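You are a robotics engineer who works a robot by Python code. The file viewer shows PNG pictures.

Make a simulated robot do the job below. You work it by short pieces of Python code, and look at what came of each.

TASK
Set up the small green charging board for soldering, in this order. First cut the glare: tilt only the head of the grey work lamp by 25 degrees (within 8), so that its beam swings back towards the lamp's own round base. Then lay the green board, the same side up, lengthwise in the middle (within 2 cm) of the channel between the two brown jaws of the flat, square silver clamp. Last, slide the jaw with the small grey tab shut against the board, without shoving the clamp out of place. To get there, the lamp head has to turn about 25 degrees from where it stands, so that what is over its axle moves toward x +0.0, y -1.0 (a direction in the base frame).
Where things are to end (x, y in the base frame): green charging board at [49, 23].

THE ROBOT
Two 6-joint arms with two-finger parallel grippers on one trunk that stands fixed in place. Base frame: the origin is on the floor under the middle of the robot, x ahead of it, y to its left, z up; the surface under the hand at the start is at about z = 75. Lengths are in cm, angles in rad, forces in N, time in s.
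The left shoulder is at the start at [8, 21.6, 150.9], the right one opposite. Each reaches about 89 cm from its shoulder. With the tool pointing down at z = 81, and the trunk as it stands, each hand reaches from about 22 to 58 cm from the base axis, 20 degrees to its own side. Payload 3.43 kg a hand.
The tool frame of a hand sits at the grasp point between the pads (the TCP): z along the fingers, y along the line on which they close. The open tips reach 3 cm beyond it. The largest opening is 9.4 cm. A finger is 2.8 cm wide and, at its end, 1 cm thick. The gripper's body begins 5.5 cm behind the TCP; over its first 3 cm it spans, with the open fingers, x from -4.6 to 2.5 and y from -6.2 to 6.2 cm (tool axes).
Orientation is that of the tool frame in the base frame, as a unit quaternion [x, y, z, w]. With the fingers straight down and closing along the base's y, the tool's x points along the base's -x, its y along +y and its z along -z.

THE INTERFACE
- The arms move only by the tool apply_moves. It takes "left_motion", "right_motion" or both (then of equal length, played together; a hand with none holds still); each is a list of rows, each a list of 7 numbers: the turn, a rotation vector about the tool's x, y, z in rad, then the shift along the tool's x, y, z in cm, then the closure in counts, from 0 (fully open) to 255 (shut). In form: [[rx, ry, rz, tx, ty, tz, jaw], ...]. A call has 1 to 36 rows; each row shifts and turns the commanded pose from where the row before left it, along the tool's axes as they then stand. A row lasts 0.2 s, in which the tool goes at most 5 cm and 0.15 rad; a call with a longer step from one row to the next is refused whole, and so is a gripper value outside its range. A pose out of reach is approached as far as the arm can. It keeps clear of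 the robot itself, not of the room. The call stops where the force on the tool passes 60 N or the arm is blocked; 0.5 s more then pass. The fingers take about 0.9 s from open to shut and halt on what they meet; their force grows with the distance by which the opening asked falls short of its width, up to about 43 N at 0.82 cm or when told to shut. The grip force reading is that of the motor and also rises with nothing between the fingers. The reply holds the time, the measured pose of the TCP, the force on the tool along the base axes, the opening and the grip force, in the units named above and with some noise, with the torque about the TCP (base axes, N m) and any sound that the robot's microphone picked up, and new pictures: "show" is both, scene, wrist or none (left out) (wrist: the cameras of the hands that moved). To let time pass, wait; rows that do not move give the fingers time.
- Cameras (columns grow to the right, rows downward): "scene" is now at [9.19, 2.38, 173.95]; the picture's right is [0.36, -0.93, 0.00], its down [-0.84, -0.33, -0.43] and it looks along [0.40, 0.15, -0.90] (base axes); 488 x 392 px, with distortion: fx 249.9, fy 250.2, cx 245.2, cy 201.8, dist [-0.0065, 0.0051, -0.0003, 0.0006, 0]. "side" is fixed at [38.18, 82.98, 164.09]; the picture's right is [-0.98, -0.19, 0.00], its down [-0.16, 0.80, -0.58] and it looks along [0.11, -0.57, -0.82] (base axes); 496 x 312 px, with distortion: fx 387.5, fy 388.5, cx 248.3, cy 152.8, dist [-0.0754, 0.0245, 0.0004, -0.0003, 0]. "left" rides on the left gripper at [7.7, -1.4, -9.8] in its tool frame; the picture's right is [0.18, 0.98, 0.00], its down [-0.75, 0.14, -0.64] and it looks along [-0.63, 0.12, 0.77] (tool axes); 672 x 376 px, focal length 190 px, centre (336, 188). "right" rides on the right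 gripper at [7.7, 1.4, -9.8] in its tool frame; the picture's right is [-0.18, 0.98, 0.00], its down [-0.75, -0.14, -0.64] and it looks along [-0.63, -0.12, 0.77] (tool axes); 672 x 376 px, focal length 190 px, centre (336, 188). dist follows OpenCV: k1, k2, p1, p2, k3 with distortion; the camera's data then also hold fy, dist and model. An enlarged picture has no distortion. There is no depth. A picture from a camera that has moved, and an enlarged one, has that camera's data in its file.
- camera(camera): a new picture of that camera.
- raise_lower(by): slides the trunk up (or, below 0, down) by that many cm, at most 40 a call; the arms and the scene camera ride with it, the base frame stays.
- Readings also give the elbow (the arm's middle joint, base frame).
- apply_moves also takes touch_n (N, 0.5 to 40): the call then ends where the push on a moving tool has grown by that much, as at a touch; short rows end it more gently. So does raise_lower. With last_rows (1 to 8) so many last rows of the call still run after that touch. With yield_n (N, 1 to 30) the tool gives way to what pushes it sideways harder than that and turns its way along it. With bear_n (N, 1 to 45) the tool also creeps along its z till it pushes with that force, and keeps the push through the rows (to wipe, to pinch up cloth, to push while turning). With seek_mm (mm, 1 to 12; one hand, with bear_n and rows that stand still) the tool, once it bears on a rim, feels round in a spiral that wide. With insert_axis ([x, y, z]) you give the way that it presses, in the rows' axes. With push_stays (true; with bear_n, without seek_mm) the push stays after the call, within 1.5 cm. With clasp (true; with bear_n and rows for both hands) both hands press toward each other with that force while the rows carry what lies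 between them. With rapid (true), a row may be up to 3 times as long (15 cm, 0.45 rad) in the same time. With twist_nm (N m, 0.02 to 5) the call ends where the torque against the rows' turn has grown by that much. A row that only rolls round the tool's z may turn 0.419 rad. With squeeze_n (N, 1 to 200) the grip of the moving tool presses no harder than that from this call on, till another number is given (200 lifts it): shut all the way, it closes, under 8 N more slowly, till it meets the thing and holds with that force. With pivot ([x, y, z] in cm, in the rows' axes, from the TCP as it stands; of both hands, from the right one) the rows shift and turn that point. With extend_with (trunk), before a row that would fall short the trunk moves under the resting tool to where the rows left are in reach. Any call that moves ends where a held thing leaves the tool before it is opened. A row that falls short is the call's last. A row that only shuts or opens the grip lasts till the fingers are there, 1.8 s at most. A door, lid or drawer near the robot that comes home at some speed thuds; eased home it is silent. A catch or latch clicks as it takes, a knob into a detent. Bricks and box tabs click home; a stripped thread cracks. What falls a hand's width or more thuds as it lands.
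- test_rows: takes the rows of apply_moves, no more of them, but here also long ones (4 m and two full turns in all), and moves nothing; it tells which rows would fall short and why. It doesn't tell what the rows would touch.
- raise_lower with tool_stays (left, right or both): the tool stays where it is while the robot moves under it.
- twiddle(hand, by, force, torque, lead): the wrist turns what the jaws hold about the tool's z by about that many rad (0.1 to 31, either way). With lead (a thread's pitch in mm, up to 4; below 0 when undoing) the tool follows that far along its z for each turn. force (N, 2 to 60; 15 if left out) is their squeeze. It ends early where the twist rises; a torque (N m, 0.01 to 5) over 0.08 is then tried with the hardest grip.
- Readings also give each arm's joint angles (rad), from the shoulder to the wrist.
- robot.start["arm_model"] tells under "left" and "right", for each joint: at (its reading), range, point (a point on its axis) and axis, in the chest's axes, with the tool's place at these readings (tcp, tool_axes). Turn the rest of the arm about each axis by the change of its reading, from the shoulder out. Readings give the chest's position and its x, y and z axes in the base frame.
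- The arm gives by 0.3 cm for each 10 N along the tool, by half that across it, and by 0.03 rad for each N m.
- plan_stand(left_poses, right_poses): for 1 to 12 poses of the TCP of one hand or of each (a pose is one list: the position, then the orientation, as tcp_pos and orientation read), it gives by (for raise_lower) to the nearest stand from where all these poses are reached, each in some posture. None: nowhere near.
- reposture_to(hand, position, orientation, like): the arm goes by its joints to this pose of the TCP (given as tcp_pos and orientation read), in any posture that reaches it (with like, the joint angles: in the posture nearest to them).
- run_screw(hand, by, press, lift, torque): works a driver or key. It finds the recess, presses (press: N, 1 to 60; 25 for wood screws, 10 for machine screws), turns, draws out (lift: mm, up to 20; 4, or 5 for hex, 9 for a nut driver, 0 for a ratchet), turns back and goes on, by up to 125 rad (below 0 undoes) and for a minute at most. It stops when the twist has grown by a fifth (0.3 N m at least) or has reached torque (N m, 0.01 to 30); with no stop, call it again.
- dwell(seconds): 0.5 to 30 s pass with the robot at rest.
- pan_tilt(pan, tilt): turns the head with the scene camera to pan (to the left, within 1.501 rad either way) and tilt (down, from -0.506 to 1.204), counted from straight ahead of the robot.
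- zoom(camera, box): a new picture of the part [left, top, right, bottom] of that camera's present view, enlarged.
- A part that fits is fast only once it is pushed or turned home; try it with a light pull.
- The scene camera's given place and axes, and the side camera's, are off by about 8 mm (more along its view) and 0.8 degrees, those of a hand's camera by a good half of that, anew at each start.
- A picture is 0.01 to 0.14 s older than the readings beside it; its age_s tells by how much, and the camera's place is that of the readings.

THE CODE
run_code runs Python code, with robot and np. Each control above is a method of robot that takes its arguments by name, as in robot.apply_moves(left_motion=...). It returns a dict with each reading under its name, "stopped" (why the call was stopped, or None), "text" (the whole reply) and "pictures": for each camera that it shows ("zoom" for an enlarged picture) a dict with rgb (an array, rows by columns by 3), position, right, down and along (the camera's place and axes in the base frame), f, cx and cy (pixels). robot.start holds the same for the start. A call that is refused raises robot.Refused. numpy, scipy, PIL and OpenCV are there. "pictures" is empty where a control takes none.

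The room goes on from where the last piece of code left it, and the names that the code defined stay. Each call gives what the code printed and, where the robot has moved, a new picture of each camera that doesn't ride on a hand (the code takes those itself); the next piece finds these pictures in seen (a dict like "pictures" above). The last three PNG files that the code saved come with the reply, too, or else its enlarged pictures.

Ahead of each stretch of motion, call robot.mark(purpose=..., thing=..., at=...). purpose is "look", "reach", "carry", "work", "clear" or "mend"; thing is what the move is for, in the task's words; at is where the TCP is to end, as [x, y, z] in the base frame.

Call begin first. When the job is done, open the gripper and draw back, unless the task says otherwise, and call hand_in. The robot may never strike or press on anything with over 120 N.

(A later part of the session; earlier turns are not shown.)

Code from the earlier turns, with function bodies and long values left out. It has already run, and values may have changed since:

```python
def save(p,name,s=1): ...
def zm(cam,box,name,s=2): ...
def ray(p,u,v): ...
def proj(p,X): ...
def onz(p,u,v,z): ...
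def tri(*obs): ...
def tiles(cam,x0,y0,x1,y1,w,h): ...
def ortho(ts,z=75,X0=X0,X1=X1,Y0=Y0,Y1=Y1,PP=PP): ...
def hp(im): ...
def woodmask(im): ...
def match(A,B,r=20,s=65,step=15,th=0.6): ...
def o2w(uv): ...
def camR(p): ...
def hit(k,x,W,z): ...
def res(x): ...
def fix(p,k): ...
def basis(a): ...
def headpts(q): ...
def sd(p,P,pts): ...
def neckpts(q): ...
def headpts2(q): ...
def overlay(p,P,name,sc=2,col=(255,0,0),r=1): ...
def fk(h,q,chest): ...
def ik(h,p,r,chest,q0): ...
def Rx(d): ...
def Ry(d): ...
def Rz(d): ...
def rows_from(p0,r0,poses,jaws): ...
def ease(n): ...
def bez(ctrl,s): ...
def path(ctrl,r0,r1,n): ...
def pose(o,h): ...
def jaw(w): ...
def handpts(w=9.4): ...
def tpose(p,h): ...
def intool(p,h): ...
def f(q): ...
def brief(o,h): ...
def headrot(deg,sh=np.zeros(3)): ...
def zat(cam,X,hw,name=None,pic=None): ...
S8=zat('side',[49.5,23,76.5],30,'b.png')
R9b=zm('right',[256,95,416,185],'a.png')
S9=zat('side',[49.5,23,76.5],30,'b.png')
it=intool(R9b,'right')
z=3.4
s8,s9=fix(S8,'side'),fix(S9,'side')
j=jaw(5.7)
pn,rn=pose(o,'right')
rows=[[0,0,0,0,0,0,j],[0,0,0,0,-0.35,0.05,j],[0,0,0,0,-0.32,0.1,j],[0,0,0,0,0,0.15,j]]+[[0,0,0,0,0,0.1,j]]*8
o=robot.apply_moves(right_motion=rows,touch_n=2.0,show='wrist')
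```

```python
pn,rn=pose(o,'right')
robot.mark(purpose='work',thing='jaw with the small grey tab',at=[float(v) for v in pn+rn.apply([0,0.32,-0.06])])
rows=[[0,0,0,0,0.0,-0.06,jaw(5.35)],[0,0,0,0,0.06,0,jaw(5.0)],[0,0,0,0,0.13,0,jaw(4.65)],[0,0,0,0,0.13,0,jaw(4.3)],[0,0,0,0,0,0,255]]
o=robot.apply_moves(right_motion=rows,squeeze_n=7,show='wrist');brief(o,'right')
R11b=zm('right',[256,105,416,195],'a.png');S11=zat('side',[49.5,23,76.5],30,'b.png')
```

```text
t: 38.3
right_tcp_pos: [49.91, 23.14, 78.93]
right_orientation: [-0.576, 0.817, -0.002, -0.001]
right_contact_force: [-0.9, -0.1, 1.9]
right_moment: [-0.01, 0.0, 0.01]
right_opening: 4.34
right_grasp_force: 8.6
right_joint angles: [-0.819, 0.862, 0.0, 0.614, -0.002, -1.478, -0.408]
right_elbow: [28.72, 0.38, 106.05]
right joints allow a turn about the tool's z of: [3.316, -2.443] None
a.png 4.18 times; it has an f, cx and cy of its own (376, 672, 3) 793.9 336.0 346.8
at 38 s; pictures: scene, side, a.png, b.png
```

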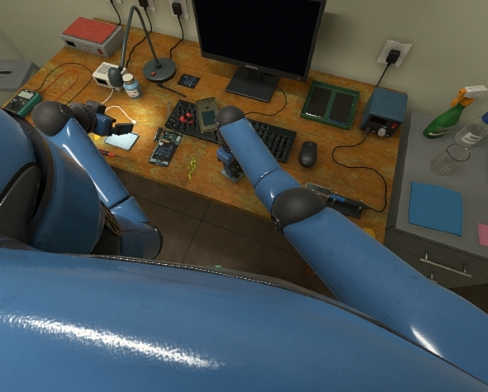

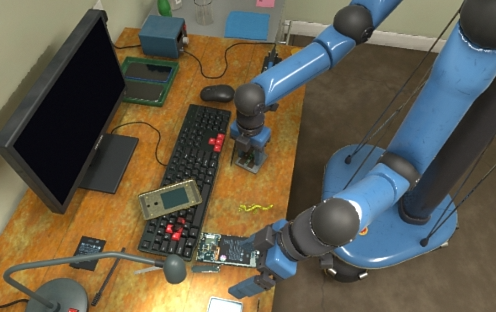

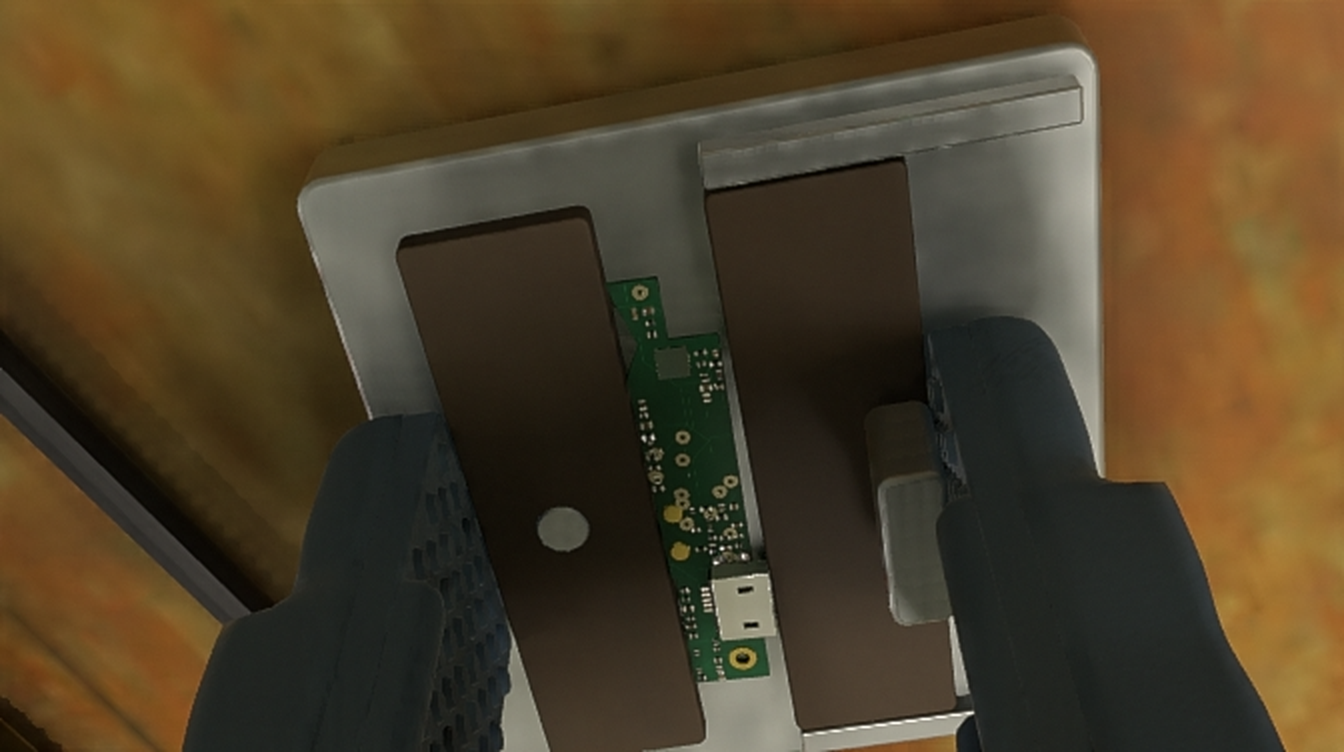

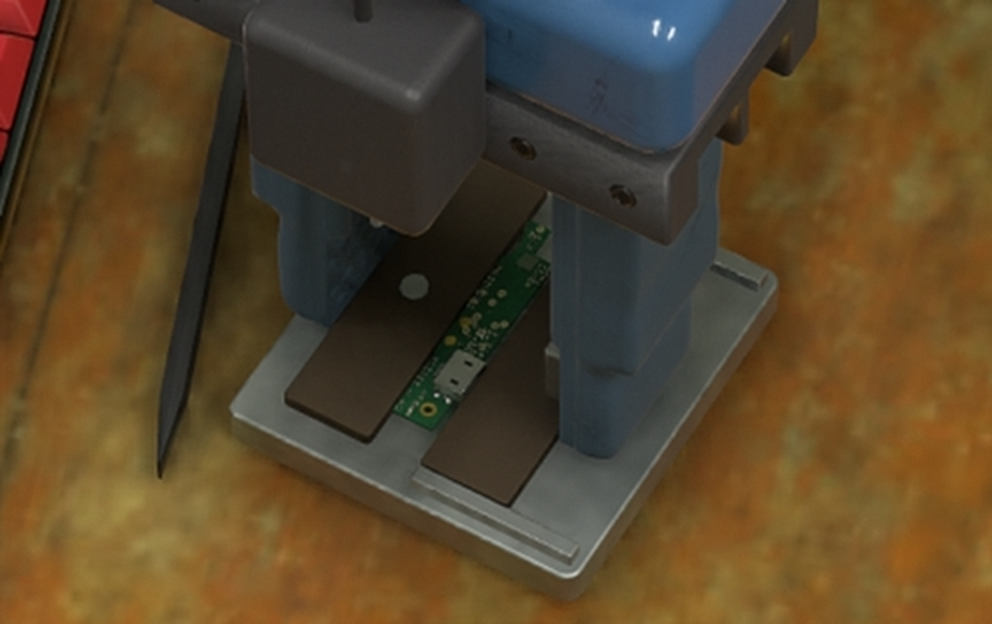

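```python
pn,rn=pose(o,'right');end=np.array([49,18.5,89.5])
pp=path([pn,pn+[0,0,5],pn+[0,0,8],end],rn,rn,7)
rows=[[0,0,0,0,0,0,jaw(5.3)]]+rows_from(pn,rn,pp,[jaw(w) for w in(5.3,6,7,8,9,9.4,9.4)])
t=robot.test_rows(right_motion=rows);print(t['text']);assert 'every row' in t['text']
robot.mark(purpose='clear',thing='silver clamp',at=[float(v) for v in end])
o=robot.apply_moves(right_motion=rows,show='wrist');brief(o,'right')
R12=zat('right',[49.6,23.1,76],60,'a.png');S12=zm('side',[228,143,276,175],'b.png')
H_side3=robot.zoom(camera='side',box=[0,200,200,312])['pictures']['zoom'];overlay(fix(H_side3,'side'),headrot(25)[:120],'c.png')
```

```text
every row is in reach
t: 40.4
right_tcp_pos: [48.96, 18.23, 89.46]
right_orientation: [-0.576, 0.818, 0.001, 0.001]
right_contact_force: [0.2, 0.1, 0.7]
right_moment: [-0.01, 0.0, 0.0]
right_opening: 9.34
right_grasp_force: 0.2
right_joint angles: [-0.771, 0.703, 0.0, 1.248, 0.002, -1.951, -0.454]
right_elbow: [26.93, -2.79, 101.55]
right joints allow a turn about the tool's z of: [3.316, -2.443] None
b.png 9.75 times; it has an f, cx and cy of its own (312, 496, 3) 3779.1 211.7 95.5
at 40 s; pictures: scene, side, a.png, b.png, c.png
```

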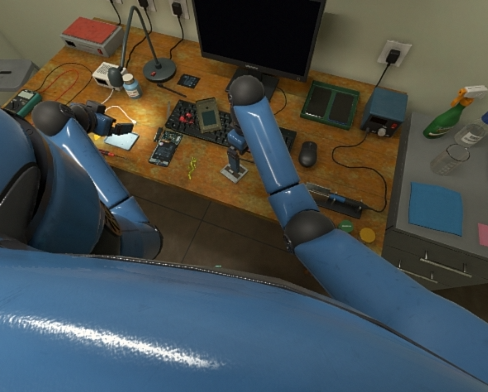

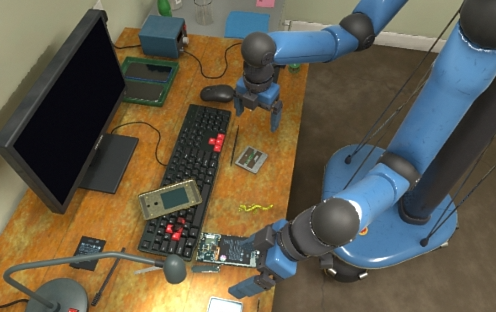

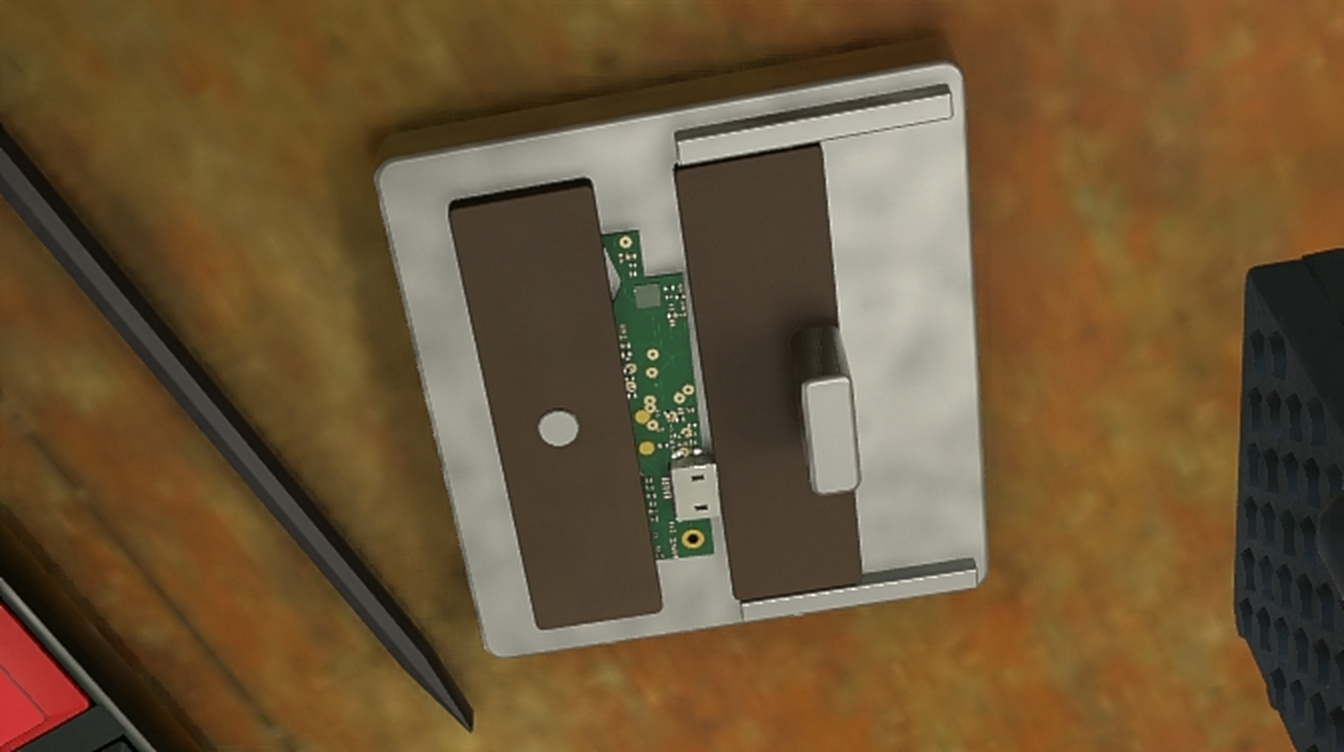

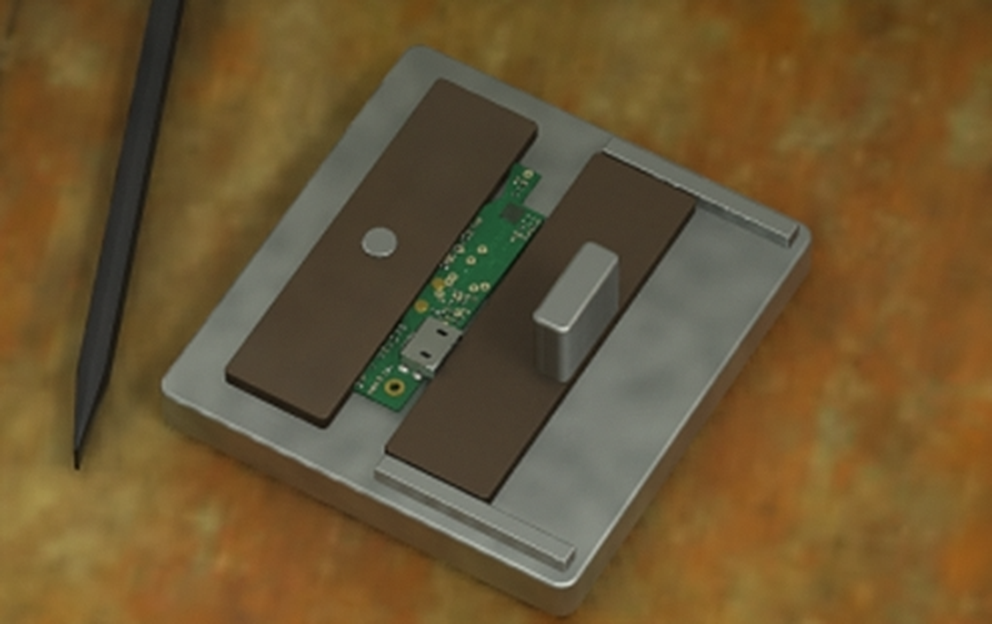

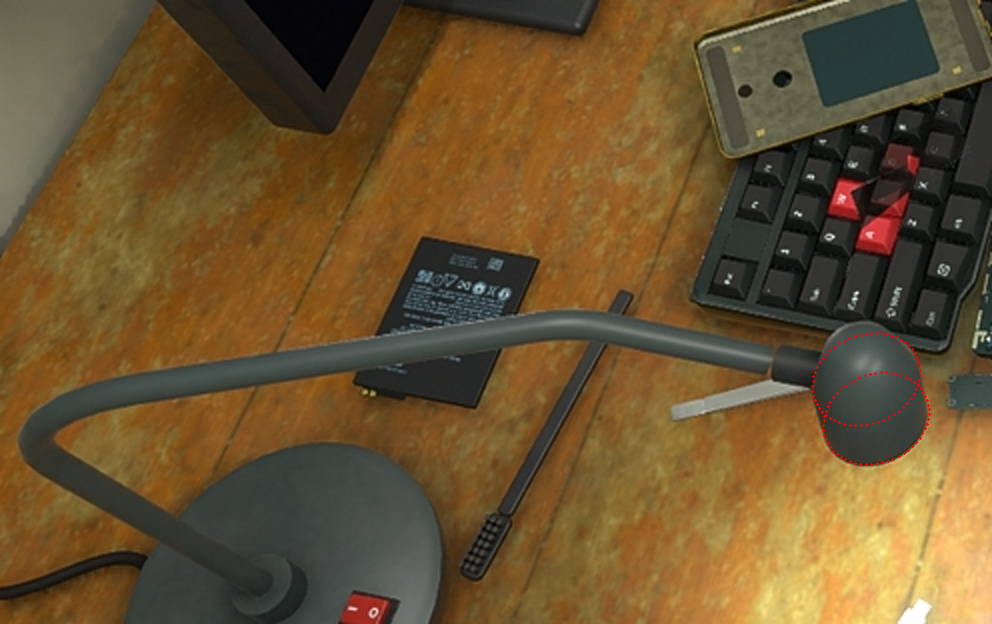

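Request:
hand_in()

```text
Handed in.
```

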